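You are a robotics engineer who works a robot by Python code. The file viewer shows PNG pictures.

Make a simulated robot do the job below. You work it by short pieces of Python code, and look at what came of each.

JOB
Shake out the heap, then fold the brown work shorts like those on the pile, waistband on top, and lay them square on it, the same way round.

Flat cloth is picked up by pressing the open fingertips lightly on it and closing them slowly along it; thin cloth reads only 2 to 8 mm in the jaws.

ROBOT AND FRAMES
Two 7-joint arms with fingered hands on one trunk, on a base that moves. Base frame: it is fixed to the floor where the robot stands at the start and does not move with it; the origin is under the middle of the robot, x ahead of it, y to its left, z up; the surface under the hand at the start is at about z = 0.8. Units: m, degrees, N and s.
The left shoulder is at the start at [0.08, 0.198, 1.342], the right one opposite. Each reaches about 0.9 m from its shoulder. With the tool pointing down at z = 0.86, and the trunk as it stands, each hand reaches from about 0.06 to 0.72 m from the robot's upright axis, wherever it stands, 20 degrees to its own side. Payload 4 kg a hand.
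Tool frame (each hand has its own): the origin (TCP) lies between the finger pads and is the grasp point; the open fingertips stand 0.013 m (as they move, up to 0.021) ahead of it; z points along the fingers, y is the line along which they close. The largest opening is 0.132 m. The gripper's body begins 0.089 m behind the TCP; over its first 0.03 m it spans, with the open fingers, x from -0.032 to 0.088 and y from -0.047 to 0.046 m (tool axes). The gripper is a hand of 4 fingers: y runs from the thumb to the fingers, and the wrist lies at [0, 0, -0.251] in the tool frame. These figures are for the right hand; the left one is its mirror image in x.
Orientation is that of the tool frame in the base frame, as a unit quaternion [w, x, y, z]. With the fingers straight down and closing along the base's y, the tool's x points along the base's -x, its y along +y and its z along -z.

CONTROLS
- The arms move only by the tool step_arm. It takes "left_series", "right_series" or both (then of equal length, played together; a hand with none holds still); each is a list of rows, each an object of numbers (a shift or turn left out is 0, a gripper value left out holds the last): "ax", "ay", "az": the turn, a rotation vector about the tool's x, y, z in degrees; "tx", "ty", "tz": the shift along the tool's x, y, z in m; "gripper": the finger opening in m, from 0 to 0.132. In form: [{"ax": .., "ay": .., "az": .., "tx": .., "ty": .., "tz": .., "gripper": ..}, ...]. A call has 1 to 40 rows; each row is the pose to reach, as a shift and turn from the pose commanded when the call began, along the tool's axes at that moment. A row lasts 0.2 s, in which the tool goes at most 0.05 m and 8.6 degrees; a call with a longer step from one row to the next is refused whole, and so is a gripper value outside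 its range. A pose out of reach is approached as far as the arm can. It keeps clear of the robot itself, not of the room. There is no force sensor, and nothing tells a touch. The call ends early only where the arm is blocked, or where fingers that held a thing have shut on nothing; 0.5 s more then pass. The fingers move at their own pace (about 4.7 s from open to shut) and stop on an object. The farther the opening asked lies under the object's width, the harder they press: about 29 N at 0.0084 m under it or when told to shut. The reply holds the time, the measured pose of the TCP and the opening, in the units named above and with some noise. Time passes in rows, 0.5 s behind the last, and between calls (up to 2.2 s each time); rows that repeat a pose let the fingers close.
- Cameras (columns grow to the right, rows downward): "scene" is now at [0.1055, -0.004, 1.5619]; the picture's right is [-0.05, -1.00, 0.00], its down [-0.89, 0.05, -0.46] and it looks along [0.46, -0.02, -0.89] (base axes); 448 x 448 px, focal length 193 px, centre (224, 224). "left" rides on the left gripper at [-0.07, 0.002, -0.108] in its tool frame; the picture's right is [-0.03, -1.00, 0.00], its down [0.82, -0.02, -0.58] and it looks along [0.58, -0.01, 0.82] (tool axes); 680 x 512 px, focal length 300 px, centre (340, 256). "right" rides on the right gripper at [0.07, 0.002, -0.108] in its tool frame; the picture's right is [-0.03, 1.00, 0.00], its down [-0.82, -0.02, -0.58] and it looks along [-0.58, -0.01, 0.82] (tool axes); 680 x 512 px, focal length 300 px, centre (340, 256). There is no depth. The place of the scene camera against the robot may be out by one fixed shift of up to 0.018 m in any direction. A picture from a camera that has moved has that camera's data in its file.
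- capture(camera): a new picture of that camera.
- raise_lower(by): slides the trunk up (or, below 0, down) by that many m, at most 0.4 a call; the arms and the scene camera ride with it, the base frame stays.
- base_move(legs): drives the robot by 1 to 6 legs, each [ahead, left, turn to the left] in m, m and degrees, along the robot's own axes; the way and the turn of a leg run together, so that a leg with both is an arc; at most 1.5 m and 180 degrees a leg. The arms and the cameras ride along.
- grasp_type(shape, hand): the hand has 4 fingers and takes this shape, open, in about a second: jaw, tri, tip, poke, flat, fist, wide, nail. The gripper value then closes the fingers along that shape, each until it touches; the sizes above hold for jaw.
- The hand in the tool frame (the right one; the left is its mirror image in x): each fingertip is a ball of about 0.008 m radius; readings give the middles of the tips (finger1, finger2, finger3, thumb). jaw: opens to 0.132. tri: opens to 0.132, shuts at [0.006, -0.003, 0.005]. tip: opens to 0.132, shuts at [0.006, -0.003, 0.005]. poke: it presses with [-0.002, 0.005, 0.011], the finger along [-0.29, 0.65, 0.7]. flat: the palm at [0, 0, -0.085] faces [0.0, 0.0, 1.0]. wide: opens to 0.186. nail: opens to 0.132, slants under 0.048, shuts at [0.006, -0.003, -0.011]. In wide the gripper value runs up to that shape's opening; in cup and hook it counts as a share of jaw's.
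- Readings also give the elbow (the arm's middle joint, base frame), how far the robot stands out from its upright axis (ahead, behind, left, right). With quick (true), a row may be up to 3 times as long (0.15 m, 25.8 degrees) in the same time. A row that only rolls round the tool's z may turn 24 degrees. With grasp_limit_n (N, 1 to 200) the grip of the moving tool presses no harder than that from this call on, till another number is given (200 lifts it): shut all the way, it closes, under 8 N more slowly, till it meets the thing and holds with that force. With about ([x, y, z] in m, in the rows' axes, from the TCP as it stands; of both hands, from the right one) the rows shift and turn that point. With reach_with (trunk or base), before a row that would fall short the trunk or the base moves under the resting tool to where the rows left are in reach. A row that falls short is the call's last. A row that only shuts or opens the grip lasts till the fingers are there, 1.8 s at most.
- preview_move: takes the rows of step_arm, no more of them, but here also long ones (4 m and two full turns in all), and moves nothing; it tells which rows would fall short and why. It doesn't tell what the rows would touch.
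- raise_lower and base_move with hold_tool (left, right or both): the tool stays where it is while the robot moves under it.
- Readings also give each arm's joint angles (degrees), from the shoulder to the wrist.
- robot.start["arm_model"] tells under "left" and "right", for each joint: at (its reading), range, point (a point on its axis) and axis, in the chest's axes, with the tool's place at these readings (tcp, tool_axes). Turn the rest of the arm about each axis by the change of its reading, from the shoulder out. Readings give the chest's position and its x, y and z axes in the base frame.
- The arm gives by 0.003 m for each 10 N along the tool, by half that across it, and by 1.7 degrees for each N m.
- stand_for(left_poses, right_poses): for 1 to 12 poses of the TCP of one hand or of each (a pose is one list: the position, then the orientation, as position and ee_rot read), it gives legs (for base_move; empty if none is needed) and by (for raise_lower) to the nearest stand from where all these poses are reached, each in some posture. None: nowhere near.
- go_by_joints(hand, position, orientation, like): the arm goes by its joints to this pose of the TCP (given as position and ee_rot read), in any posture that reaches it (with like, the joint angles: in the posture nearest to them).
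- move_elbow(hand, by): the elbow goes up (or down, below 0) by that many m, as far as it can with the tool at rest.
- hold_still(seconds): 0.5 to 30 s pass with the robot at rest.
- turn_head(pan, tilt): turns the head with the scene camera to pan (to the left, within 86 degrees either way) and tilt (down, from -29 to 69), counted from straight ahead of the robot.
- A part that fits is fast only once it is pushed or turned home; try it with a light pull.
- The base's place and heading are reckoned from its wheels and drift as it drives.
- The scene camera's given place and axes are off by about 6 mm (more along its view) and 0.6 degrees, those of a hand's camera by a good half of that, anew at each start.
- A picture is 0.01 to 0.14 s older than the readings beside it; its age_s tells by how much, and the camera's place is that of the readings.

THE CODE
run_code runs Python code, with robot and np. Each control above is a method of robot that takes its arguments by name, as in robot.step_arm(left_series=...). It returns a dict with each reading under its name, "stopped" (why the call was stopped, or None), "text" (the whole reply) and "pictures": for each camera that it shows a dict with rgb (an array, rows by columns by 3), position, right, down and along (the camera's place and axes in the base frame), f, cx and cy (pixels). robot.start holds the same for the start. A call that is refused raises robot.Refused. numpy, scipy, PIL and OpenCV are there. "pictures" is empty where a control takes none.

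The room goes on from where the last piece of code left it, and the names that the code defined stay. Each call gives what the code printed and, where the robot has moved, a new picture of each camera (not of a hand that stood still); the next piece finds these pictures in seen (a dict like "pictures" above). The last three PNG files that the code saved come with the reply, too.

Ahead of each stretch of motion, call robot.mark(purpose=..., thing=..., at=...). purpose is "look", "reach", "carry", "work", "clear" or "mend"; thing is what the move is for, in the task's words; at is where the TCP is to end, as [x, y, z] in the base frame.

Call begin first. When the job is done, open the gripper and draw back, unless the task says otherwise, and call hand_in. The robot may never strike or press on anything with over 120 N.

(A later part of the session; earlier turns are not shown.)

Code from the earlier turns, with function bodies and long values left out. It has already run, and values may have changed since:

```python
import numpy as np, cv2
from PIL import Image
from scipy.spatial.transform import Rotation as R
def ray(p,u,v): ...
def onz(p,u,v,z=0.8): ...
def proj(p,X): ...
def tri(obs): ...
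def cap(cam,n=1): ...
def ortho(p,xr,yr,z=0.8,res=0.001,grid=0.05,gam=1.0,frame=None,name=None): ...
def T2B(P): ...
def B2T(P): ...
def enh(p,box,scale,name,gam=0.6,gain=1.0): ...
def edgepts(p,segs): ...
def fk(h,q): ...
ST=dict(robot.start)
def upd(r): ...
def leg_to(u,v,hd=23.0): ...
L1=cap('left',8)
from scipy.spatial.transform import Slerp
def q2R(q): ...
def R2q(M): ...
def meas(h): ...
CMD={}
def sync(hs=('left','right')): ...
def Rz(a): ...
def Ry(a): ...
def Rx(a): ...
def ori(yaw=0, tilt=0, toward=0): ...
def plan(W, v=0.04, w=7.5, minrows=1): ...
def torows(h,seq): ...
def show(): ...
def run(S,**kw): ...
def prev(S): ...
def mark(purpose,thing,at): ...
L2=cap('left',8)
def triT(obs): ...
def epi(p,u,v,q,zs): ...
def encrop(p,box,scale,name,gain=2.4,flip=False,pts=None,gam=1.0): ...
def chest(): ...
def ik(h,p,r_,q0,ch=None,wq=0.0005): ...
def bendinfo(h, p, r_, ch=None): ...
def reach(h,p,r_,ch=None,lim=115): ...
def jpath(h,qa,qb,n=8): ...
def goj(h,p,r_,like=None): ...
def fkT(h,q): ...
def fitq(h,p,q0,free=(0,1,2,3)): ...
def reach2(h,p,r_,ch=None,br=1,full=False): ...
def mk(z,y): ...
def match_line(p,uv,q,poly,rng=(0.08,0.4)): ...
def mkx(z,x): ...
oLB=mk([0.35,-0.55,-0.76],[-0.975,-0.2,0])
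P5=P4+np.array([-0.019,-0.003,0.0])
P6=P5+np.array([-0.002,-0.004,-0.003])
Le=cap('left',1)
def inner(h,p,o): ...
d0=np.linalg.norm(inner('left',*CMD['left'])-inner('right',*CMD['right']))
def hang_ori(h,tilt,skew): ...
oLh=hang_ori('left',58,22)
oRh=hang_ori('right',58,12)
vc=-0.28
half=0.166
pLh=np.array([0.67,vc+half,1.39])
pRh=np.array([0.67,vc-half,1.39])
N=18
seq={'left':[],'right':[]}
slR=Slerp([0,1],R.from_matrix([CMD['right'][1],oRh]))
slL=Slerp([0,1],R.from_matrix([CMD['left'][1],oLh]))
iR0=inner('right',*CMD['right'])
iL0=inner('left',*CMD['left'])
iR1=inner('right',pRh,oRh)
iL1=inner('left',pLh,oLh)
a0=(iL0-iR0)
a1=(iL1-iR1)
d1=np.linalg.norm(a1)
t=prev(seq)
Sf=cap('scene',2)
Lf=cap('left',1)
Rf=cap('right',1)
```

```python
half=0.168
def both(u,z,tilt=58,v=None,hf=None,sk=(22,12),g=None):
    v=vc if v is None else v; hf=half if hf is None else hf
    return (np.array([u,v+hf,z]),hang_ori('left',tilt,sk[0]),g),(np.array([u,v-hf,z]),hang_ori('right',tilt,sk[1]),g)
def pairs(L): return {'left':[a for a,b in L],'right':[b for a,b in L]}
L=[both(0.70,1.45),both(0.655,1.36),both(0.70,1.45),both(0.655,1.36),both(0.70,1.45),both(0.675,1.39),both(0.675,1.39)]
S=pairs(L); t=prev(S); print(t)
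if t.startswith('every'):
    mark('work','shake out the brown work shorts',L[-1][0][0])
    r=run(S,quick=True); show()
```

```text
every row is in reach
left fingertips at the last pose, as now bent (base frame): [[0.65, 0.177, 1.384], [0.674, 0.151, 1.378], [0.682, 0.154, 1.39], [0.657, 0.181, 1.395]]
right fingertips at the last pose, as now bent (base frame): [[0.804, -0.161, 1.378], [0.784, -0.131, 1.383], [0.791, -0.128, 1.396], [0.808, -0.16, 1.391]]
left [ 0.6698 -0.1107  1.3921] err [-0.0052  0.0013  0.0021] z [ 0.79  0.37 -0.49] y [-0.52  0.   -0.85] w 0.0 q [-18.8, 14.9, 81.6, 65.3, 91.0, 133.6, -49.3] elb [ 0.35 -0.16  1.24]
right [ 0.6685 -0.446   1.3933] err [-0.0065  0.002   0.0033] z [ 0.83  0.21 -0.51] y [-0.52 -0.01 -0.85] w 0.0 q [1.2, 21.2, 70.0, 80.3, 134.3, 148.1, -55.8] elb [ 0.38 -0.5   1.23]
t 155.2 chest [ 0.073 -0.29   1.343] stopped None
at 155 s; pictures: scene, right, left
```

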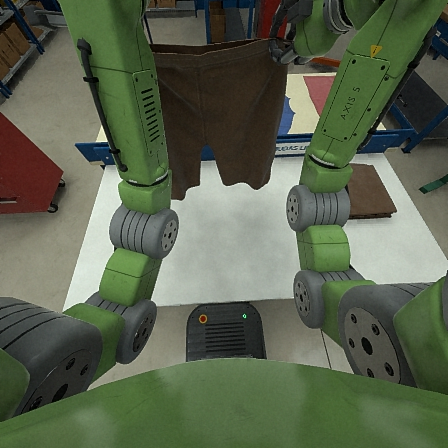

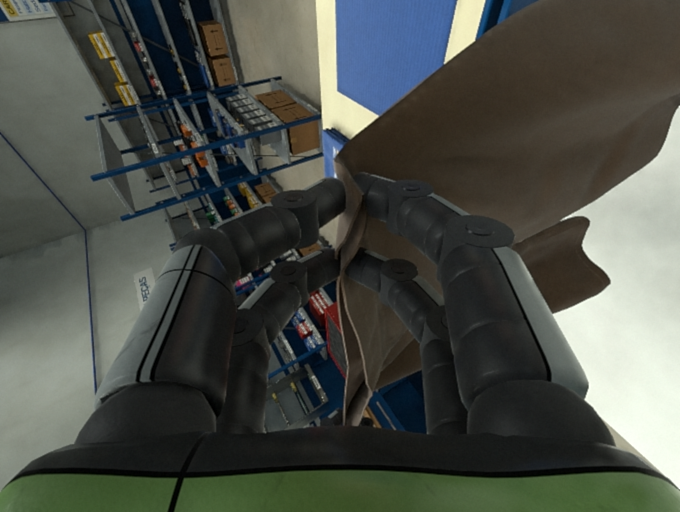

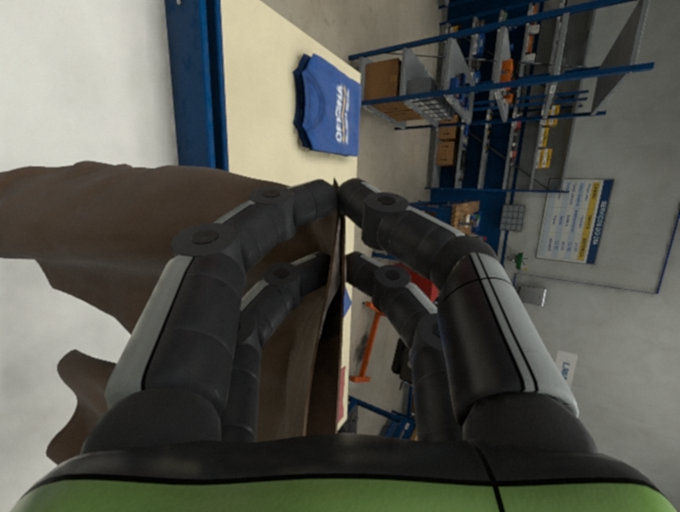

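```python
sync()
Sf=cap('scene',1); Lf=cap('left',1); Rf=cap('right',1)
for p_,cam,sd in ((Sf,'s',0),):
    encrop(Sf,(140,20,310,210),5,'s.png',gain=3.4)
prof=[(0.80,1.375,62,22,12),(0.815,1.33,60,22,12),(0.77,1.255,58,22,10),(0.68,1.14,55,20,6),(0.56,1.01,48,18,4),(0.44,0.905,38,15,2),(0.36,0.852,28,12,0),(0.315,0.835,22,10,0)]
L=[both(u,z,tl,sk=(a,b)) for u,z,tl,a,b in prof]
for a,b in L: print(np.round(a[0],2),reach2('left',a[0],a[1],full=True),reach2('right',b[0],b[1],full=True))
S={h:[] for h in('left','right')}
S=plan({'left':[a for a,b in L],'right':[b for a,b in L]},v=0.032); print(len(S['left']),prev(S))
```

```text
[ 0.8  -0.11  1.38] {'m': np.float64(50.0), 'q': [-14.0, 40.0, 43.0, 68.0, 108.0, 114.0], 'elbz': np.float64(1.23), 'd': np.float64(0.476)} {'m': np.float64(14.7), 'q': [1.0, 60.0, 1.0, 102.0, 149.0, 126.0], 'elbz': np.float64(1.21), 'd': np.float64(0.458)}
[ 0.82 -0.11  1.33] {'m': np.float64(53.5), 'q': [-13.0, 39.0, 39.0, 70.0, 111.0, 110.0], 'elbz': np.float64(1.21), 'd': np.float64(0.484)} {'m': np.float64(11.3), 'q': [1.0, 58.0, -4.0, 103.0, 153.0, 120.0], 'elbz': np.float64(1.19), 'd': np.float64(0.466)}
[ 0.77 -0.11  1.25] {'m': np.float64(52.1), 'q': [-14.0, 22.0, 42.0, 81.0, 109.0, 112.0], 'elbz': np.float64(1.15), 'd': np.float64(0.435)} {'m': np.float64(15.5), 'q': [-0.0, 45.0, -4.0, 116.0, 148.0, 122.0], 'elbz': np.float64(1.12), 'd': np.float64(0.413)}
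[ 0.68 -0.11  1.14] {'m': np.float64(48.7), 'q': [-17.0, -6.0, 46.0, 98.0, 112.0, 108.0], 'elbz': np.float64(1.07), 'd': np.float64(0.355)} {'m': np.float64(18.6), 'q': [-3.0, 15.0, 7.0, 127.0, 145.0, 116.0], 'elbz': np.float64(1.04), 'd': np.float64(0.331)}
[ 0.56 -0.11  1.01] {'m': np.float64(33.1), 'q': [-22.0, -33.0, 41.0, 113.0, 115.0, 100.0], 'elbz': np.float64(1.04), 'd': np.float64(0.302)} {'m': np.float64(13.6), 'q': [-6.0, -21.0, 17.0, 133.0, 150.0, 96.0], 'elbz': np.float64(1.02), 'd': np.float64(0.279)}
[ 0.44 -0.11  0.9 ] {'m': np.float64(20.9), 'q': [-31.0, -45.0, 25.0, 125.0, 118.0, 96.0], 'elbz': np.float64(1.05), 'd': np.float64(0.294)} {'m': np.float64(13.3), 'q': [-14.0, -45.0, 17.0, 133.0, 151.0, 80.0], 'elbz': np.float64(1.06), 'd': np.float64(0.278)}
[ 0.36 -0.11  0.85] {'m': np.float64(16.0), 'q': [-37.0, -50.0, 16.0, 129.0, 123.0, 98.0], 'elbz': np.float64(1.08), 'd': np.float64(0.297)} {'m': np.float64(13.7), 'q': [-24.0, -51.0, 13.0, 133.0, 145.0, 82.0], 'elbz': np.float64(1.08), 'd': np.float64(0.287)}
[ 0.32 -0.11  0.84] {'m': np.float64(13.1), 'q': [-42.0, -51.0, 9.0, 134.0, 127.0, 100.0], 'elbz': np.float64(1.09), 'd': np.float64(0.293)} {'m': np.float64(12.0), 'q': [-30.0, -53.0, 10.0, 135.0, 144.0, 86.0], 'elbz': np.float64(1.1), 'd': np.float64(0.287)}
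28 every row is in reach
left fingertips at the last pose, as now bent (base frame): [[0.321, 0.033, 0.829], [0.337, 0.001, 0.824], [0.351, 0.007, 0.829], [0.333, 0.039, 0.834]]
right fingertips at the last pose, as now bent (base frame): [[0.467, -0.305, 0.825], [0.454, -0.271, 0.826], [0.467, -0.266, 0.832], [0.477, -0.301, 0.832]]
at 159 s; pictures: scene, s.png
```

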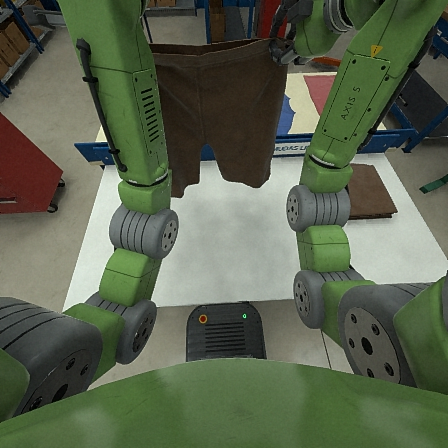

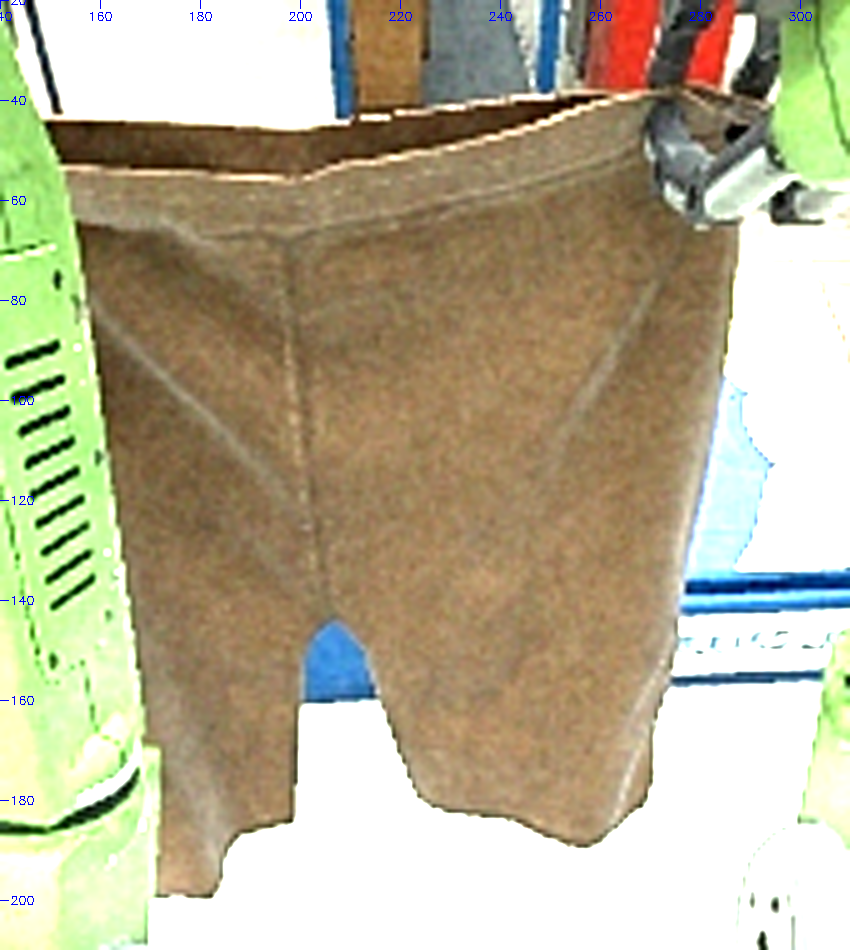

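```python
mark('carry','brown work shorts: lay them flat on the table',L[-1][0][0])
r=run(S); show()
Sg=cap('scene',4); ortho(Sg,(0.2,1.0),(-0.75,0.2),res=0.0008,frame=T2B,gam=0.6,name='o.png')
```

```text
left [ 0.3148 -0.1131  0.8361] err [-0.0002 -0.0011  0.0011] z [ 0.37  0.18 -0.91] y [-0.93 -0.01 -0.38] w 0.0 q [-43.8, -58.4, 22.1, 127.4, 126.4, 99.6, 17.2] elb [0.   0.06 1.1 ]
right [ 0.3144 -0.445   0.8364] err [-0.0006  0.003   0.0014] z [ 0.37  0.   -0.93] y [-0.93  0.01 -0.37] w 0.0 q [-31.9, -57.6, 16.8, 132.0, 143.3, 86.4, 8.1] elb [-0.04 -0.6   1.1 ]
t 165.3 chest [ 0.073 -0.29   1.34 ] stopped None
at 165 s; pictures: scene, right, left, o.png
```

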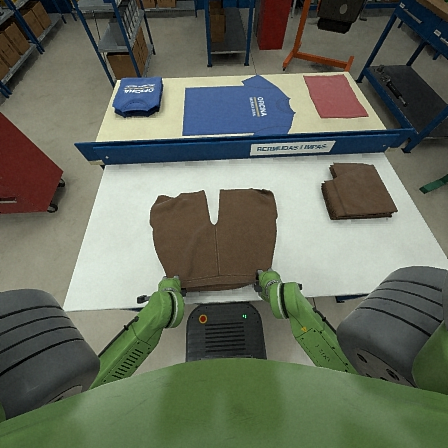

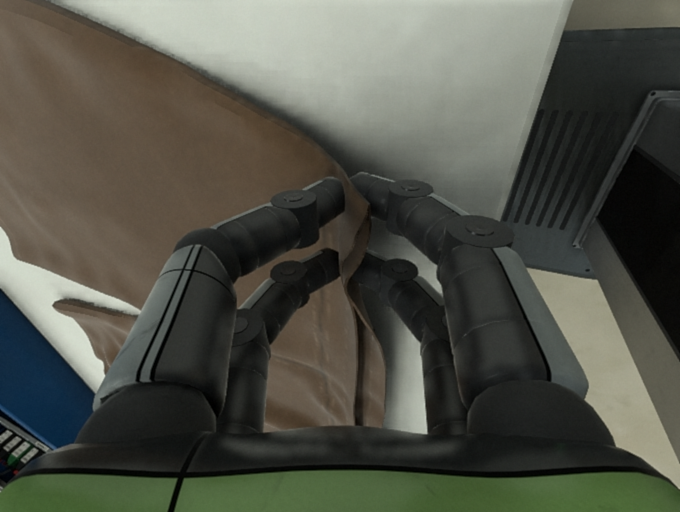

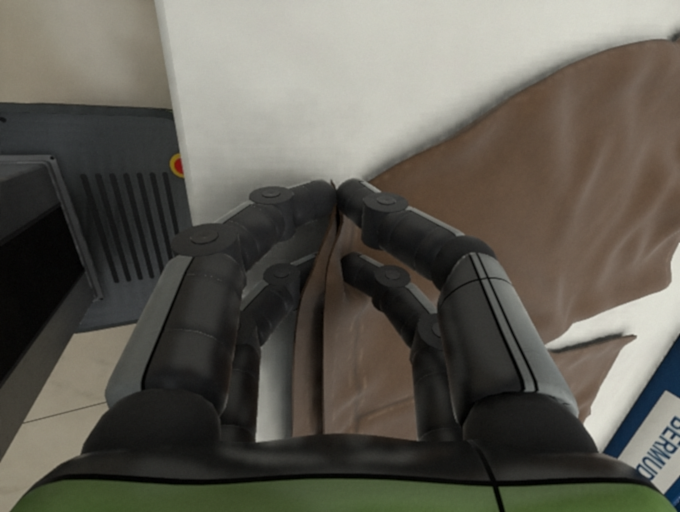

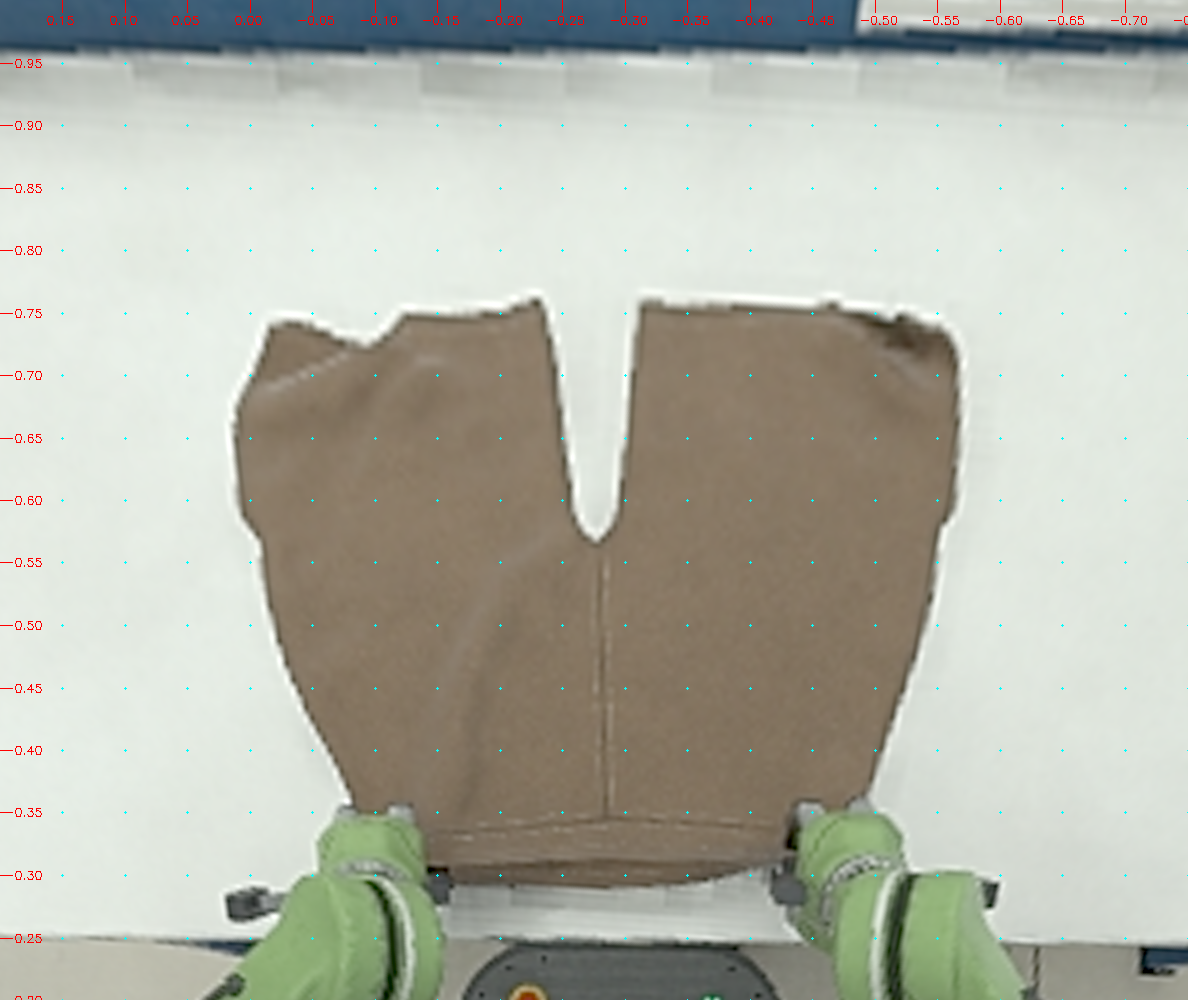

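```python
Sg=cap('scene',12); encrop(Sg,(143,180,215,230),17,'s.png',gain=2.4); encrop(Sg,(212,180,284,230),17,'s2.png',gain=2.4)
Lg=cap('left',4); Rg=cap('right',4)
encrop(Lg,(520,20,680,420),3,'a.png',gain=2.0); a=np.array(Image.open('a.png')); encrop(Rg,(0,0,160,400),3,'a.png',gain=2.0); b=np.array(Image.open('a.png'))
import os; os.remove('a.png')
Image.fromarray(np.hstack([a,b])).save('m.png')
```

```text
at 165 s; pictures: s.png, s2.png, m.png
```

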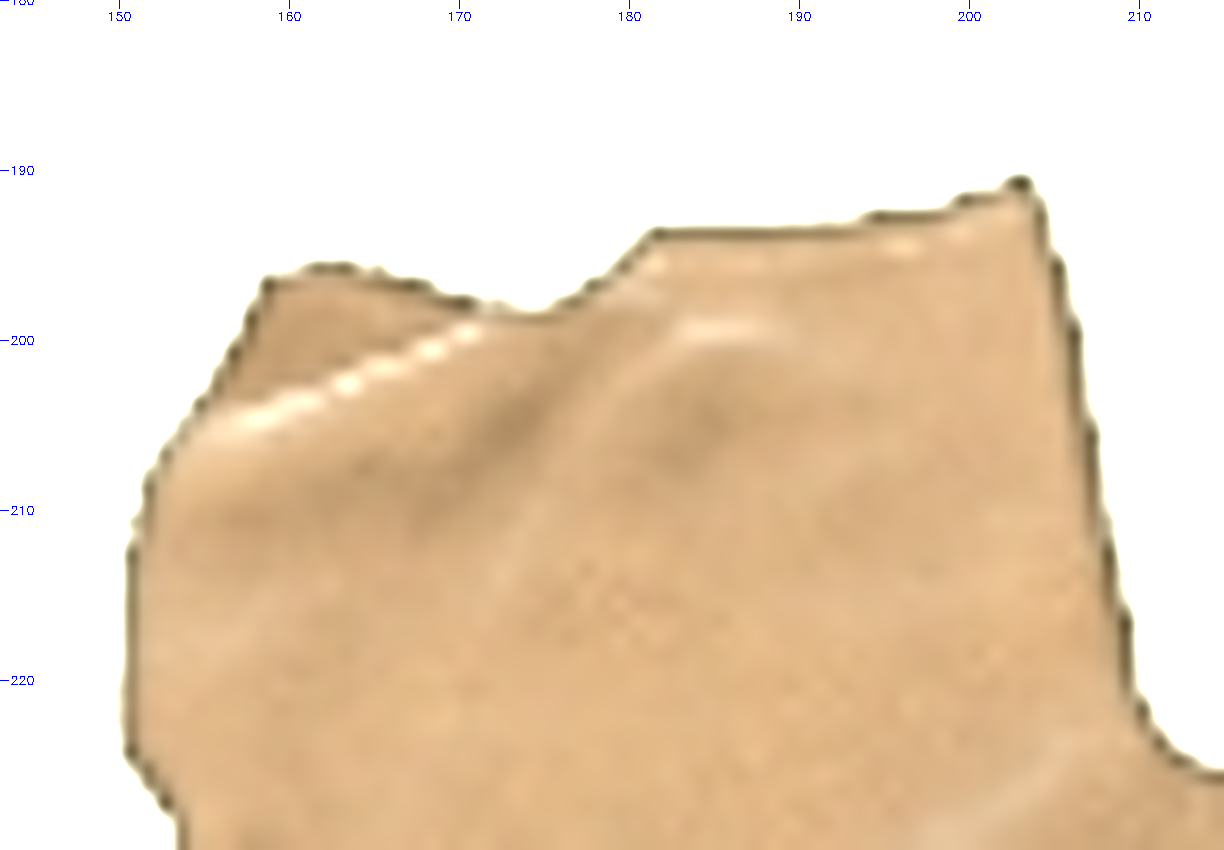

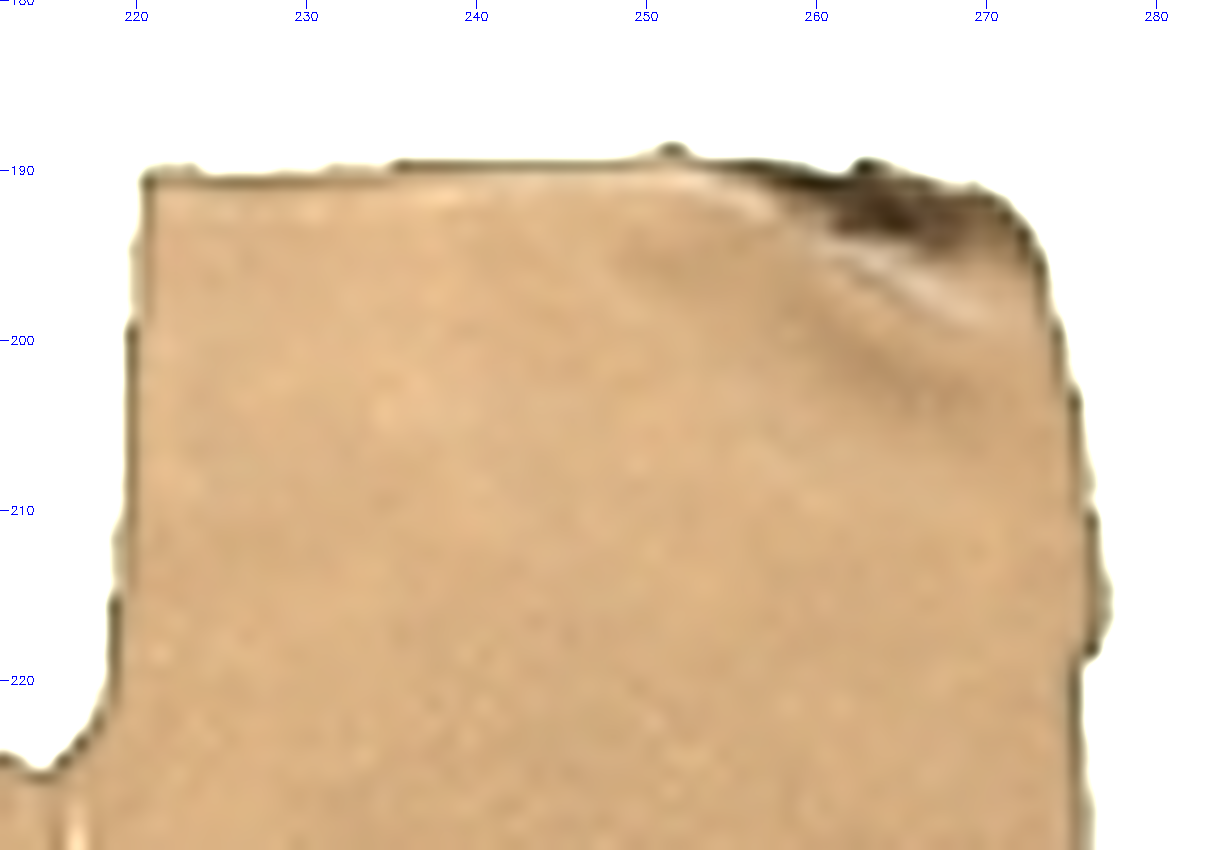

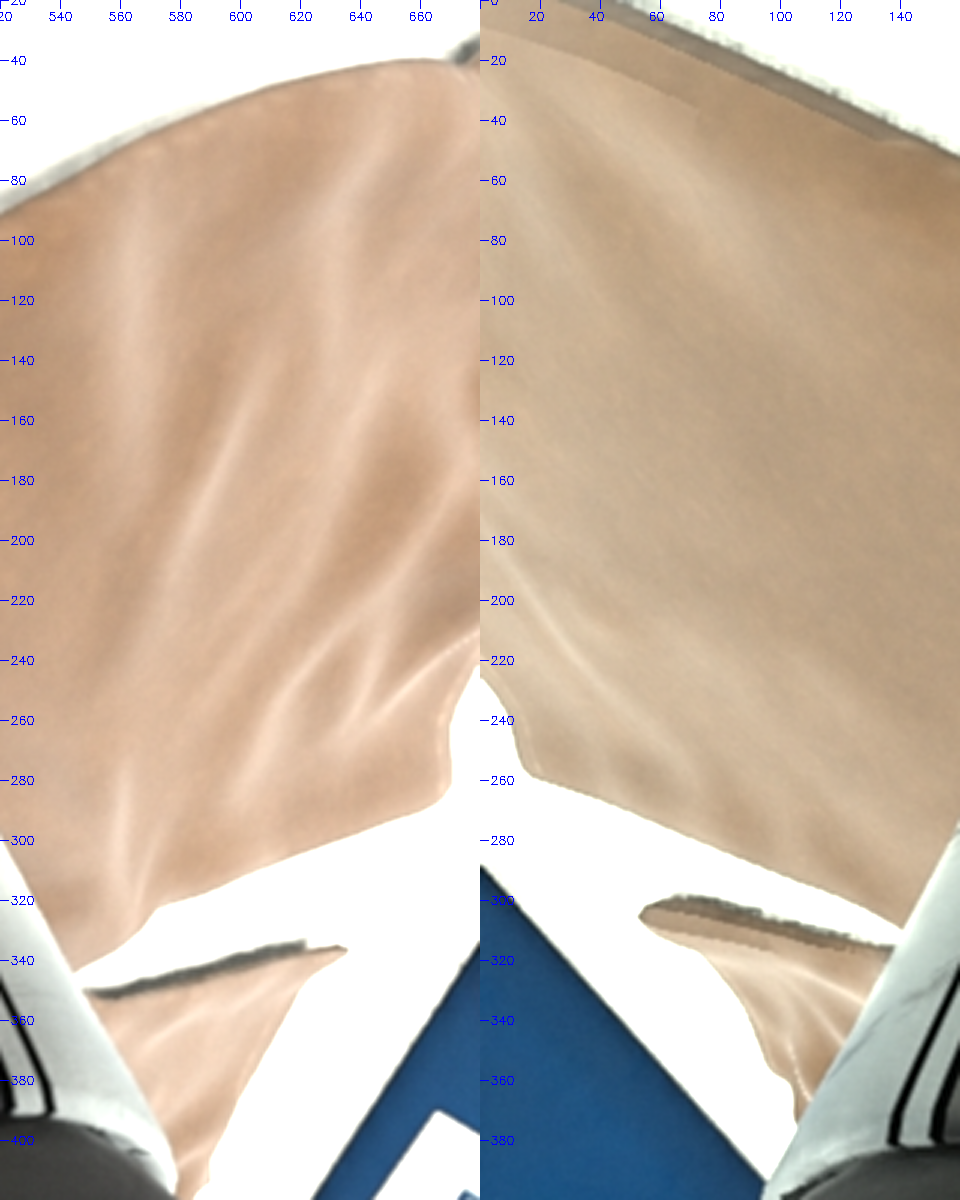

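```python
up=[(0.40,0.93,36,14,2),(0.58,1.13,52,20,6),(0.76,1.29,60,22,10),(0.855,1.32,63,22,10)]
L=[both(u,z,tl,sk=(a,b)) for u,z,tl,a,b in up]
S=plan({'left':[a for a,b in L],'right':[b for a,b in L]},v=[0.04,0.04,0.035,0.02]); t=prev(S); print(len(S['left']),t)
if t.startswith('every'):
    mark('mend','brown work shorts: free the tucked hem corners',L[-1][0][0])
    r=run(S); show()
    Sf=cap('scene',1); encrop(Sf,(140,40,310,210),6,'s.png',gain=3.0)
```

```text
22 every row is in reach
left fingertips at the last pose, as now bent (base frame): [[0.82, 0.248, 1.31], [0.845, 0.222, 1.304], [0.852, 0.225, 1.319], [0.827, 0.252, 1.323]]
right fingertips at the last pose, as now bent (base frame): [[0.977, -0.09, 1.304], [0.958, -0.06, 1.309], [0.964, -0.058, 1.322], [0.98, -0.09, 1.317]]
left [ 0.8592 -0.1111  1.318 ] err [ 0.0042  0.0009 -0.002 ] z [ 0.82  0.38 -0.43] y [-0.46 -0.   -0.89] w 0.0 q [-12.4, 40.0, 40.6, 59.1, 115.8, 98.6, -17.6] elb [ 0.43 -0.16  1.22]
right [ 0.8592 -0.4492  1.3173] err [ 0.0042 -0.0012 -0.0027] z [ 0.87  0.17 -0.46] y [-0.46 -0.   -0.89] w 0.0 q [-0.1, 37.9, 39.9, 66.7, 160.4, 98.5, -32.0] elb [ 0.43 -0.49  1.21]
t 170.2 chest [ 0.08  -0.291  1.339] stopped None
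at 170 s; pictures: scene, right, left, s.png
```

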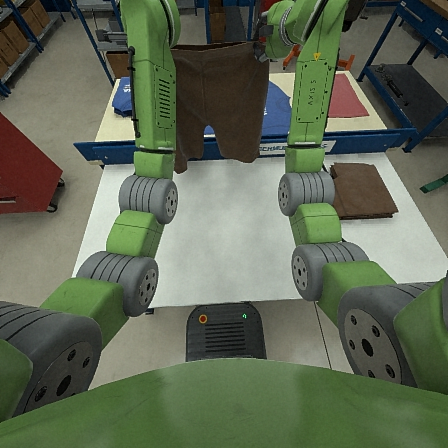

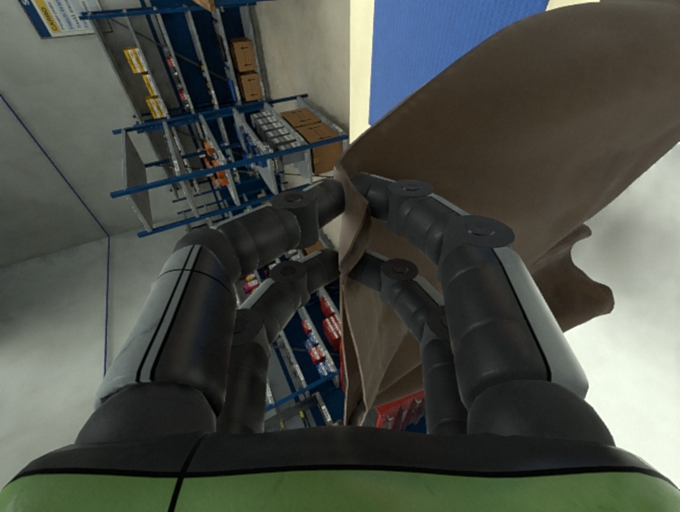

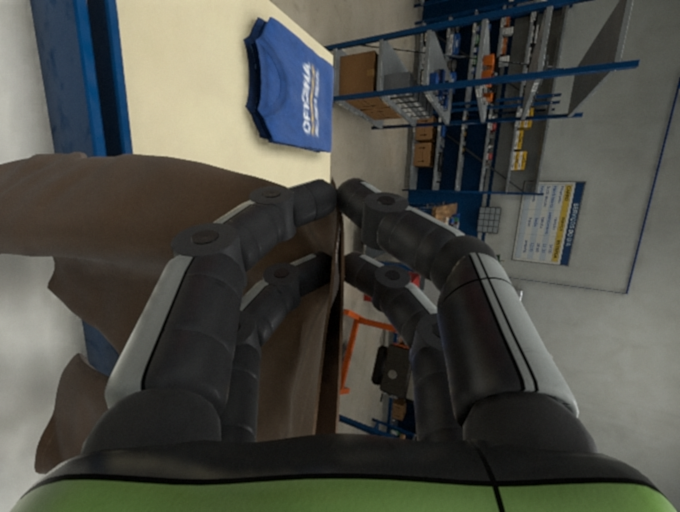

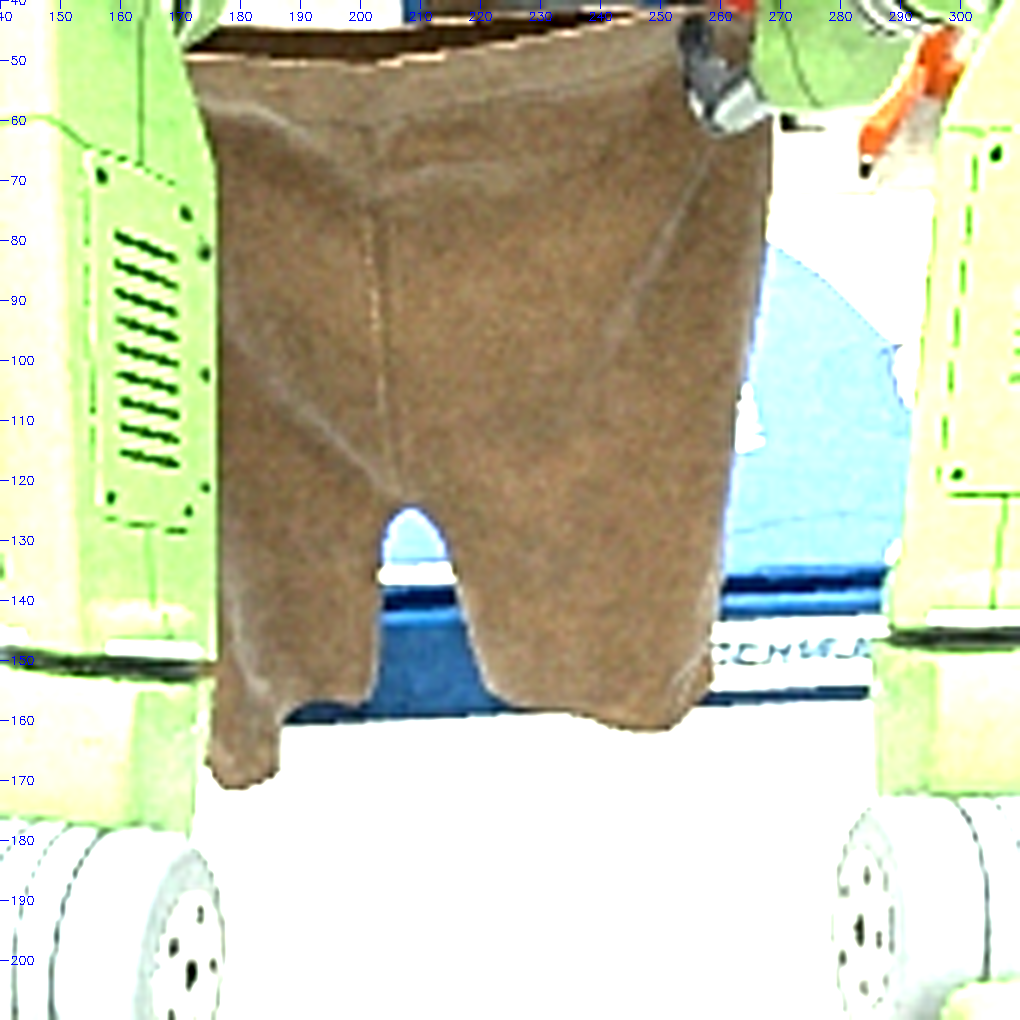

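```python
prof=[(0.84,1.285,62,22,10),(0.78,1.255,60,22,10),(0.71,1.22,57,22,8),(0.63,1.165,54,20,6),(0.545,1.075,49,18,4),(0.455,0.975,41,16,2),(0.375,0.885,31,13,0),(0.32,0.833,22,10,0)]
L=[both(u,z,tl,sk=(a,b)) for u,z,tl,a,b in prof]
S=plan({'left':[a for a,b in L],'right':[b for a,b in L]},v=[0.03,0.04,0.04,0.04,0.04,0.04,0.035,0.025]); t=prev(S); print(len(S['left']),t)
if t.startswith('every'):
    mark('mend','brown work shorts: lay them flat on the table',L[-1][0][0])
    r=run(S); show()
    Sg=cap('scene',12); ortho(Sg,(0.2,1.0),(-0.75,0.2),res=0.0008,frame=T2B,gam=0.6,name='o.png')
    encrop(Sg,(143,180,285,230),10,'s.png',gain=2.4)
```

```text
21 every row is in reach
left fingertips at the last pose, as now bent (base frame): [[0.326, 0.035, 0.827], [0.342, 0.003, 0.822], [0.356, 0.009, 0.827], [0.337, 0.041, 0.832]]
right fingertips at the last pose, as now bent (base frame): [[0.472, -0.303, 0.823], [0.458, -0.269, 0.824], [0.471, -0.264, 0.83], [0.482, -0.299, 0.83]]
left [ 0.3203 -0.1143  0.8329] err [ 0.0003 -0.0023 -0.0001] z [ 0.37  0.17 -0.91] y [-0.93 -0.   -0.37] w 0.0 q [-41.0, -55.4, 19.0, 128.4, 127.3, 99.4, 14.1] elb [-0.    0.05  1.09]
right [ 0.3195 -0.4451  0.8345] err [-0.0005  0.0029  0.0015] z [ 0.37  0.   -0.93] y [-0.93  0.   -0.37] w 0.0 q [-30.1, -55.3, 14.8, 132.6, 143.6, 87.2, 5.8] elb [-0.04 -0.6   1.09]
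t 178.3 chest [ 0.073 -0.29   1.34 ] stopped None
at 178 s; pictures: scene, right, left, o.png, s.png
```

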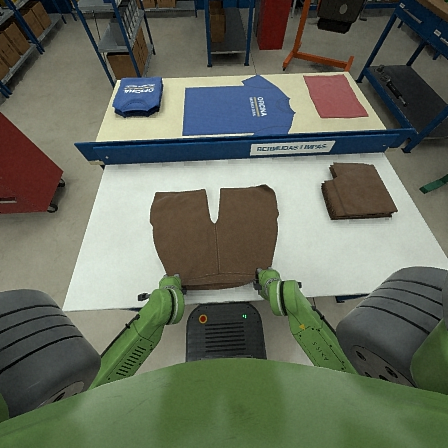

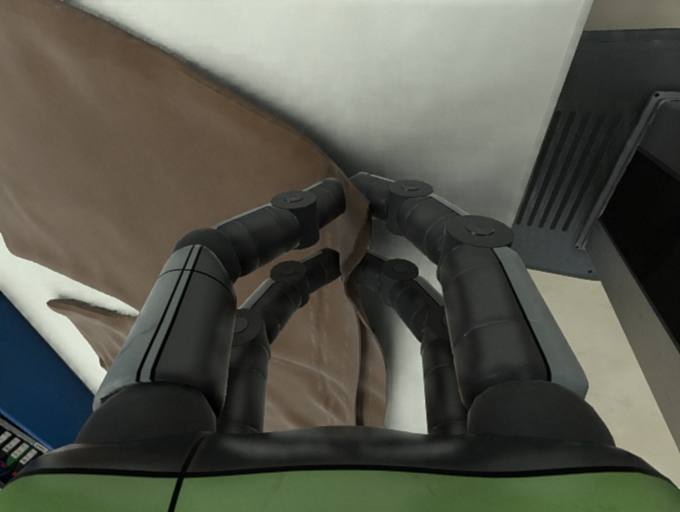

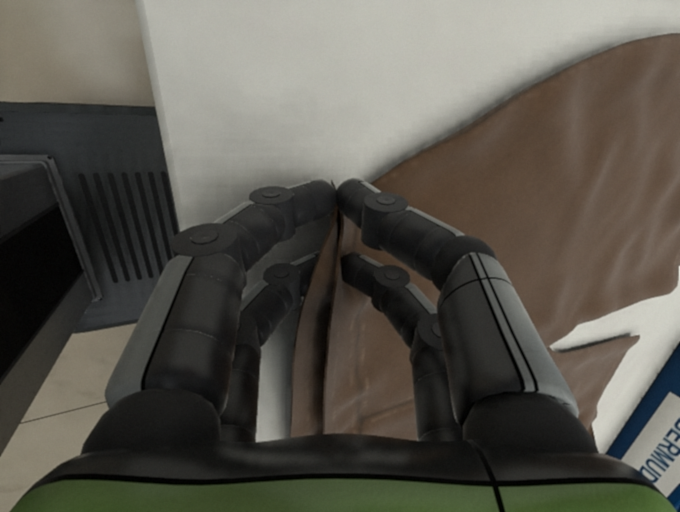

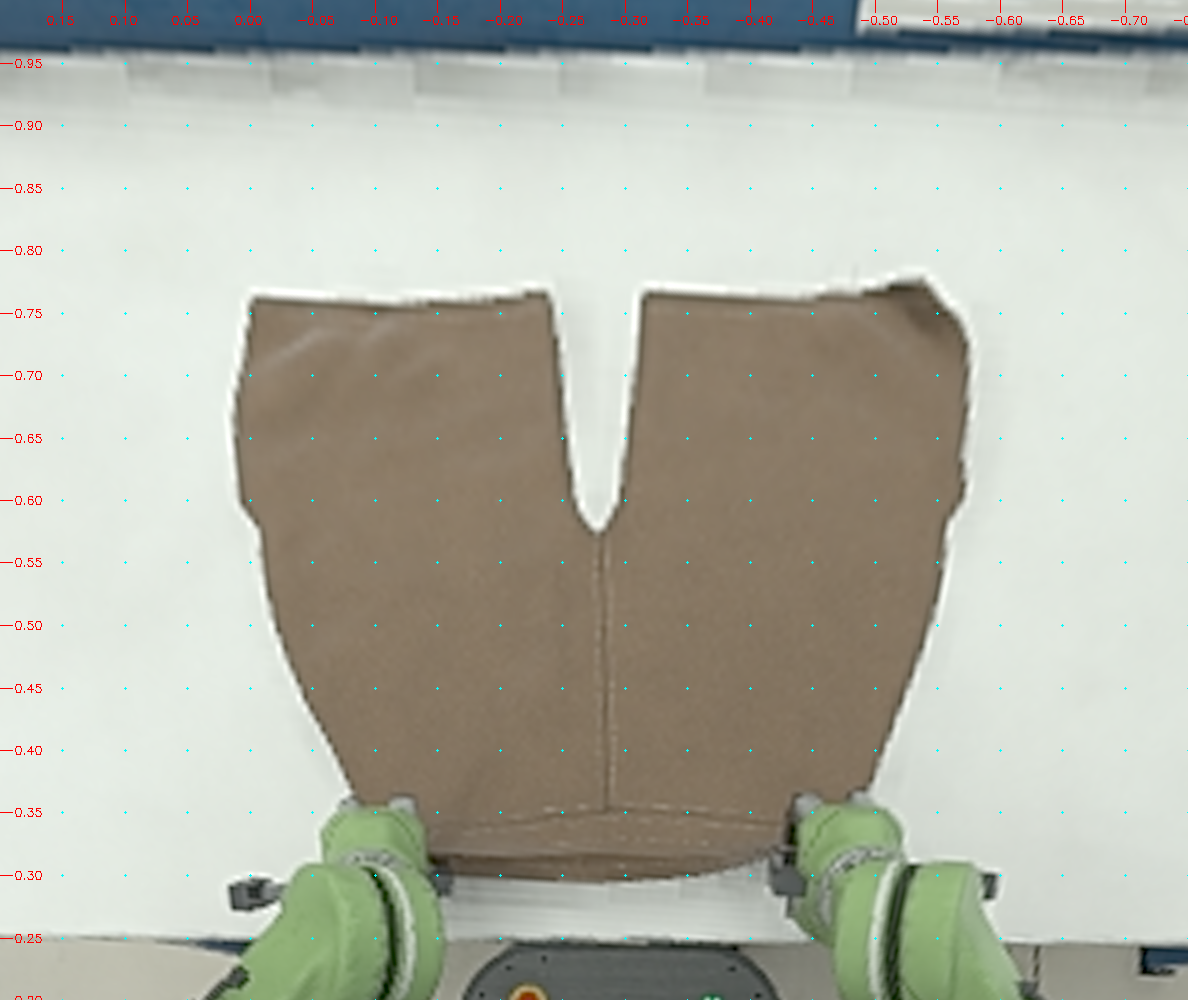

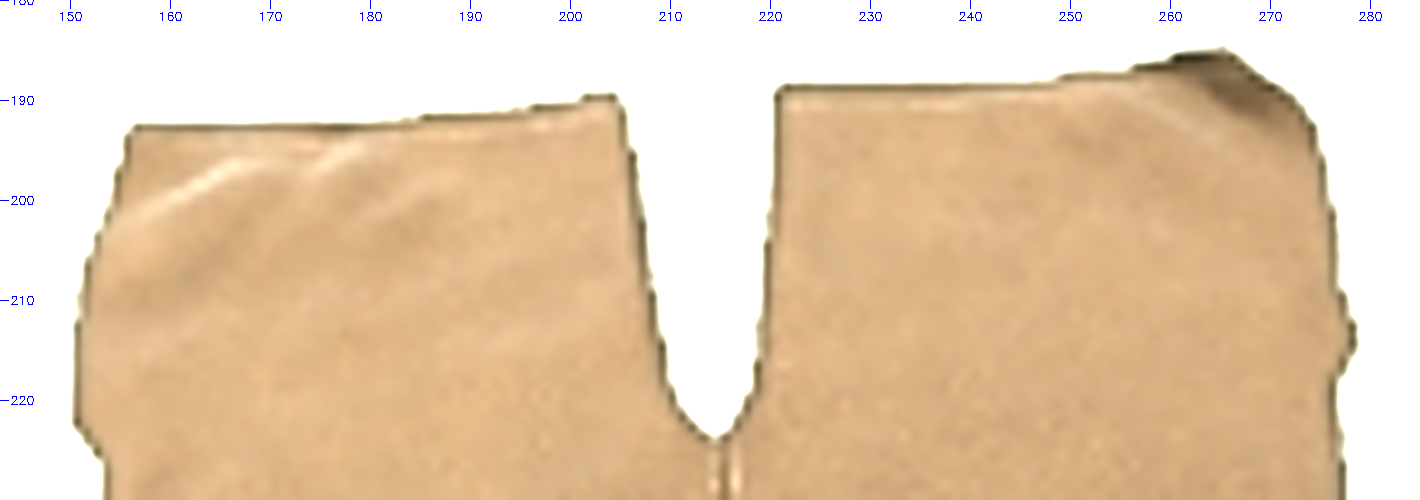

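```python
Lg=cap('left',4); Rg=cap('right',4)
def edge_scan(p,v0,v1,n=12,u0=0.25,z0=0.798,hw=14,dbg=None):
    g=p['f32'].mean(2); out=[]
    for v in np.linspace(v0,v1,n):
        a=proj(p,T2B([u0,v,z0])); b=proj(p,T2B([u0-0.01,v,z0])); d=(b-a)/np.linalg.norm(b-a)
        ss=np.arange(-hw,hw,0.25); pts=a+ss[:,None]*d
        if pts.min()<1 or pts[:,0].max()>g.shape[1]-2 or pts[:,1].max()>g.shape[0]-2: continue
        pr=cv2.remap(g,(pts[:,0]-0.5).astype(np.float32)[None],(pts[:,1]-0.5).astype(np.float32)[None],cv2.INTER_LINEAR)[0]
        dd=-np.gradient(np.convolve(pr,np.ones(5)/5,'same')); dd[:4]=0; dd[-4:]=0; i=np.argmax(dd); out.append(pts[i])
    return out
E={'L1':(L1,edge_scan(L1,-0.2,0.03)),'L2':(L2,edge_scan(L2,-0.26,0.02)),'Lg':(Lg,edge_scan(Lg,-0.10,-0.03,hw=25)),'Rg':(Rg,edge_scan(Rg,-0.53,-0.46,hw=25)),'S':(Sg,edge_scan(Sg,-0.4,-0.2,hw=4))}
for z in (0.785,0.79,0.795,0.80,0.805):
    print(z,{k:round(float(np.median([B2T(onz(p,u,v,z))[0] for u,v in e])),4) for k,(p,e) in E.items()})
for k,(p,e) in E.items(): print(k,np.round(B2T(p['position']),3),np.round([B2T(onz(p,u,v,0.798))[0] for u,v in e],3))
encrop(Lg,(110,0,230,200),5,'l.png',gain=1.3,pts=[[0.25,v,0.798] for v in np.linspace(-0.15,0,10)])
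```

```text
0.785 {'L1': 0.2457, 'L2': 0.2383, 'Lg': 0.255, 'Rg': 0.2487, 'S': 0.2503}
0.79 {'L1': 0.2496, 'L2': 0.2449, 'Lg': 0.2556, 'Rg': 0.2496, 'S': 0.2499}
0.795 {'L1': 0.2535, 'L2': 0.2515, 'Lg': 0.2562, 'Rg': 0.2506, 'S': 0.2494}
0.8 {'L1': 0.2573, 'L2': 0.2581, 'Lg': 0.2568, 'Rg': 0.2516, 'S': 0.2489}
0.805 {'L1': 0.2612, 'L2': 0.2647, 'Lg': 0.2574, 'Rg': 0.2526, 'S': 0.2484}
L1 [ 0.496 -0.13   1.108] [0.252 0.253 0.254 0.255 0.255 0.255 0.256 0.256 0.257 0.257 0.257 0.258]
L2 [ 0.667 -0.128  1.11 ] [0.251 0.251 0.253 0.254 0.253 0.256 0.255 0.256 0.256 0.256 0.258 0.257]
Lg [ 0.273 -0.065  0.943] [0.256 0.256 0.256 0.256 0.256 0.257 0.257 0.257 0.257 0.257 0.257]
Rg [ 0.278 -0.516  0.934] [0.251 0.251 0.251 0.251 0.251 0.251 0.251 0.251 0.251 0.252]
S [ 0.177 -0.295  1.56 ] [0.247 0.247 0.248 0.249 0.25  0.252 0.247 0.25  0.251 0.249 0.248 0.252]
at 178 s; pictures: l.png
```

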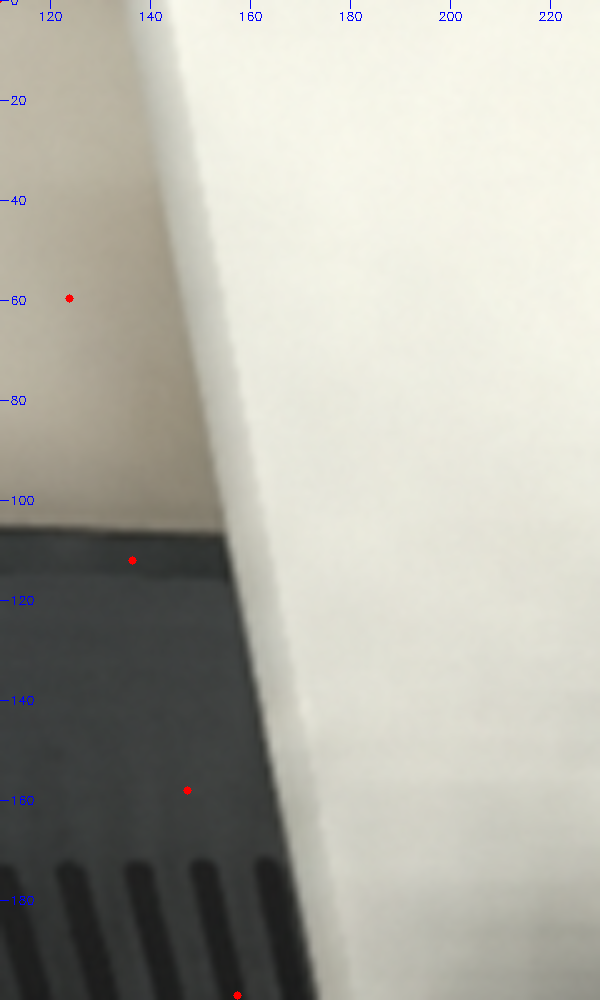

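```python
def segd(a,b,c,d):
    P=np.linspace(a,b,15);Q=np.linspace(c,d,15); return np.linalg.norm(P[:,None]-Q[None],axis=2).min()
def armpts(h,p,o,ch):
    f=reach2(h,p,o,ch,full=True); q,e1,e2,pts=ik(h,p,o,f['q']+[0],ch)
    return f,[pts[1],pts[2],pts[3],pts[5],np.array(p)],np.round(q)
for dz in (0,-0.05,-0.09):
    ch=(chest()[0]+[0,0,dz],chest()[1]); print('dz',dz)
    for nm,pl,ol,pr,orr in (('start',[0.72,-0.015,0.815],ori(0,10,10),[0.335,-0.115,0.815],ori(0,15,70)),
                           ('apex',[0.72,-0.28,1.07],ori(0,35,-10),[0.335,-0.28,0.96],ori(0,10,40)),
                           ('end',[0.72,-0.555,0.83],ori(0,38,-15),[0.335,-0.445,0.83],ori(0,10,30))):
        fl,A,ql=armpts('left',pl,ol,ch); fr,B,qr=armpts('right',pr,orr,ch)
        print(nm,fl['m'],fl['elbz'],fl['d'],ql,fr['m'],fr['elbz'],qr,'clear',round(min(segd(A[i],A[i+1],B[j],B[j+1]) for i in range(4) for j in range(4)),3))
```

```text
dz 0
start 15.1 1.08 0.596 [   8.   37.   -6.   61.  149.  100. -128.] 18.5 1.01 [-63.   3.  -2. 106. 145. 112. 116.] clear 0.125
apex 35.7 1.08 0.459 [ -20.   39.  -10.  108.  128.  128. -118.] 17.3 1.08 [-51. -37.  50. 115. 105. 163.  66.] clear 0.127
end -99.0 1.33 0.67 [-44.  61. -12.  19. 140.  41. -37.] 17.5 1.05 [ -9. -40.  12. 131. 146. 114.  61.] clear 0.174
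dz -0.05
start 21.1 1.03 0.575 [   8.   33.    3.   65.  143.  112. -134.] 26.6 0.96 [-63.   8.  -8. 116. 137. 126. 108.] clear 0.109
apex 35.7 1.08 0.454 [ -20.   11.   58.   63.  133.  120. -113.] 9.4 1.06 [-51. -52.  77. 102. 105. 163.  66.] clear 0.132
end -99.0 1.33 0.648 [-45.  66. -12.  18. 140.  49. -42.] 17.0 1.01 [ -9. -45.  23. 133. 139. 127.  54.] clear 0.167
dz -0.09
start 26.5 1.0 0.56 [   8.   30.   14.   63.  139.  120. -139.] 30.9 0.94 [-63.  -1.  16. 107. 131. 136. 102.] clear 0.099
apex 35.7 1.08 0.455 [ -20.   10.   75.   46.  134.  118. -112.] -0.1 1.05 [-50. -62.  94.  96. 105. 163.  66.] clear 0.134
end 24.0 1.07 0.633 [-45.  54.  -3.  37. 140.  66. -56.] 14.6 0.97 [ -9. -45.  27. 137. 128. 142.  44.] clear 0.156
at 178 s; pictures: none, as the robot has not moved
```

```python
def chat(u,v,hd,z=1.34): return (np.array([u,v,z]),Rz(hd))
oLnow=CMD['left'][1]
def test(ch,pl,ol,pr,orr,nm=''):
    fl,A,ql=armpts('left',pl,ol,ch); fr,B,qr=armpts('right',pr,orr,ch)
    wl=ch[1].T@(A[3]-ch[0])
    print(nm,'L',fl['m'],fl['elbz'],ql,'wristL',np.round(wl,2),'R',fr['m'],fr['elbz'],fr['d'],qr,'clear',round(min(segd(A[i],A[i+1],B[j],B[j+1]) for i in range(4) for j in range(4)),3))
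for z in (1.34,1.29):
  for (u1,v1,hd) in ((0.06,-0.25,22),(0.05,-0.24,28)):
    c1=chat(u1,v1,hd,z); c2=chat(u1,v1-0.2,hd,z); print(z,u1,v1,hd)
    test(c1,[0.32,-0.113,0.833],oLnow,[0.72,-0.015,0.815],ori(0,16,10),'start')
    test(c1,[0.325,-0.18,0.92],ori(35,15,0),[0.72,-0.18,1.04],ori(0,25,10),'up   ')
    test(c2,[0.325,-0.38,0.92],ori(35,15,0),[0.72,-0.38,1.04],ori(0,25,10),'rode ')
    test(c2,[0.32,-0.445,0.84],ori(-80,15,0),[0.72,-0.555,0.835],ori(0,15,60),'end  ')
```

```text
1.34 0.06 -0.25 22
start L 30.7 1.03 [-57. -35.  22. 116. 124. 110.  -0.] wristL [ 0.19  0.02 -0.28] R -99.0 1.36 0.648 [-18.  64. -12.  18.   9. -66. -27.] clear 0.248
up    L 28.6 1.05 [-57. -45.  59. 102. 125. 128. -68.] wristL [ 0.21 -0.01 -0.18] R 36.4 1.12 0.463 [ -5.  13.  40.  75. 125. 132.  65.] clear 0.169
rode  L 28.6 1.05 [-57. -45.  59. 102. 125. 128. -68.] wristL [ 0.21 -0.01 -0.18] R 36.4 1.12 0.463 [ -5.  13.  40.  75. 125. 132.  65.] clear 0.169
end   L 37.4 1.01 [ -69.  -31.   42.   94.  130.  116. -164.] wristL [ 0.18 -0.07 -0.26] R 9.5 1.05 0.547 [ 23.  28.  -6.  80. 154. 116.  52.] clear 0.182
1.34 0.05 -0.24 28
start L 36.2 1.02 [-61. -30.  23. 110. 124. 110.  -4.] wristL [ 0.2  -0.01 -0.28] R 15.7 1.13 0.629 [-11.  47.  -6.  42. 148.  83. 107.] clear 0.201
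up    L 31.3 1.05 [-61. -43.  65.  91. 128. 125. -68.] wristL [ 0.21 -0.05 -0.18] R 35.5 1.11 0.447 [  4.   9.  44.  76. 125. 132.  62.] clear 0.156
rode  L 31.3 1.05 [-61. -43.  65.  91. 128. 125. -68.] wristL [ 0.21 -0.05 -0.18] R 35.5 1.11 0.447 [  4.   9.  44.  76. 125. 132.  62.] clear 0.156
end   L 37.4 1.01 [ -72.  -18.   28.   98.  129.  120. -170.] wristL [ 0.18 -0.1  -0.26] R 10.1 1.05 0.544 [ 32.  28.  -8.  83. 154. 118.  48.] clear 0.167
1.29 0.06 -0.25 22
start L 27.9 0.99 [-57. -39.  31. 118. 118. 121.  -9.] wristL [ 0.19  0.02 -0.23] R 18.9 1.09 0.628 [-18.  53.  -9.  46. 145.  90. 105.] clear 0.194
up    L 20.5 1.03 [-57. -57.  79.  94. 123. 132. -71.] wristL [ 0.21 -0.01 -0.13] R 31.8 1.11 0.457 [ -5.  13.  52.  67. 120. 138.  60.] clear 0.167
rode  L 20.5 1.03 [-57. -57.  79.  94. 123. 132. -71.] wristL [ 0.21 -0.01 -0.13] R 31.8 1.11 0.457 [ -5.  13.  52.  67. 120. 138.  60.] clear 0.167
end   L 34.7 0.99 [ -69.  -47.   73.   79.  131.  116. -164.] wristL [ 0.18 -0.07 -0.21] R 16.8 1.0 0.525 [ 23.  29.  -5.  87. 147. 129.  47.] clear 0.172
1.29 0.05 -0.24 28
start L 32.9 0.98 [-61. -33.  32. 113. 118. 122. -13.] wristL [ 0.2  -0.01 -0.23] R 21.2 1.07 0.609 [-11.  47. -10.  57. 143.  97.  99.] clear 0.178
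up    L 24.2 1.03 [-61. -52.  84.  84. 125. 129. -71.] wristL [ 0.21 -0.05 -0.13] R 29.9 1.1 0.442 [  4.  10.  54.  70. 119. 141.  56.] clear 0.153
rode  L 24.2 1.03 [-61. -52.  84.  84. 125. 129. -71.] wristL [ 0.21 -0.05 -0.13] R 29.9 1.1 0.442 [  4.  10.  54.  70. 119. 141.  56.] clear 0.153
end   L 37.5 1.0 [ -72.  -43.   76.   70.  133.  113. -165.] wristL [ 0.18 -0.1  -0.21] R 17.7 1.0 0.522 [ 32.  29.  -6.  89. 146. 131.  42.] clear 0.154
at 178 s; pictures: none, as the robot has not moved
```

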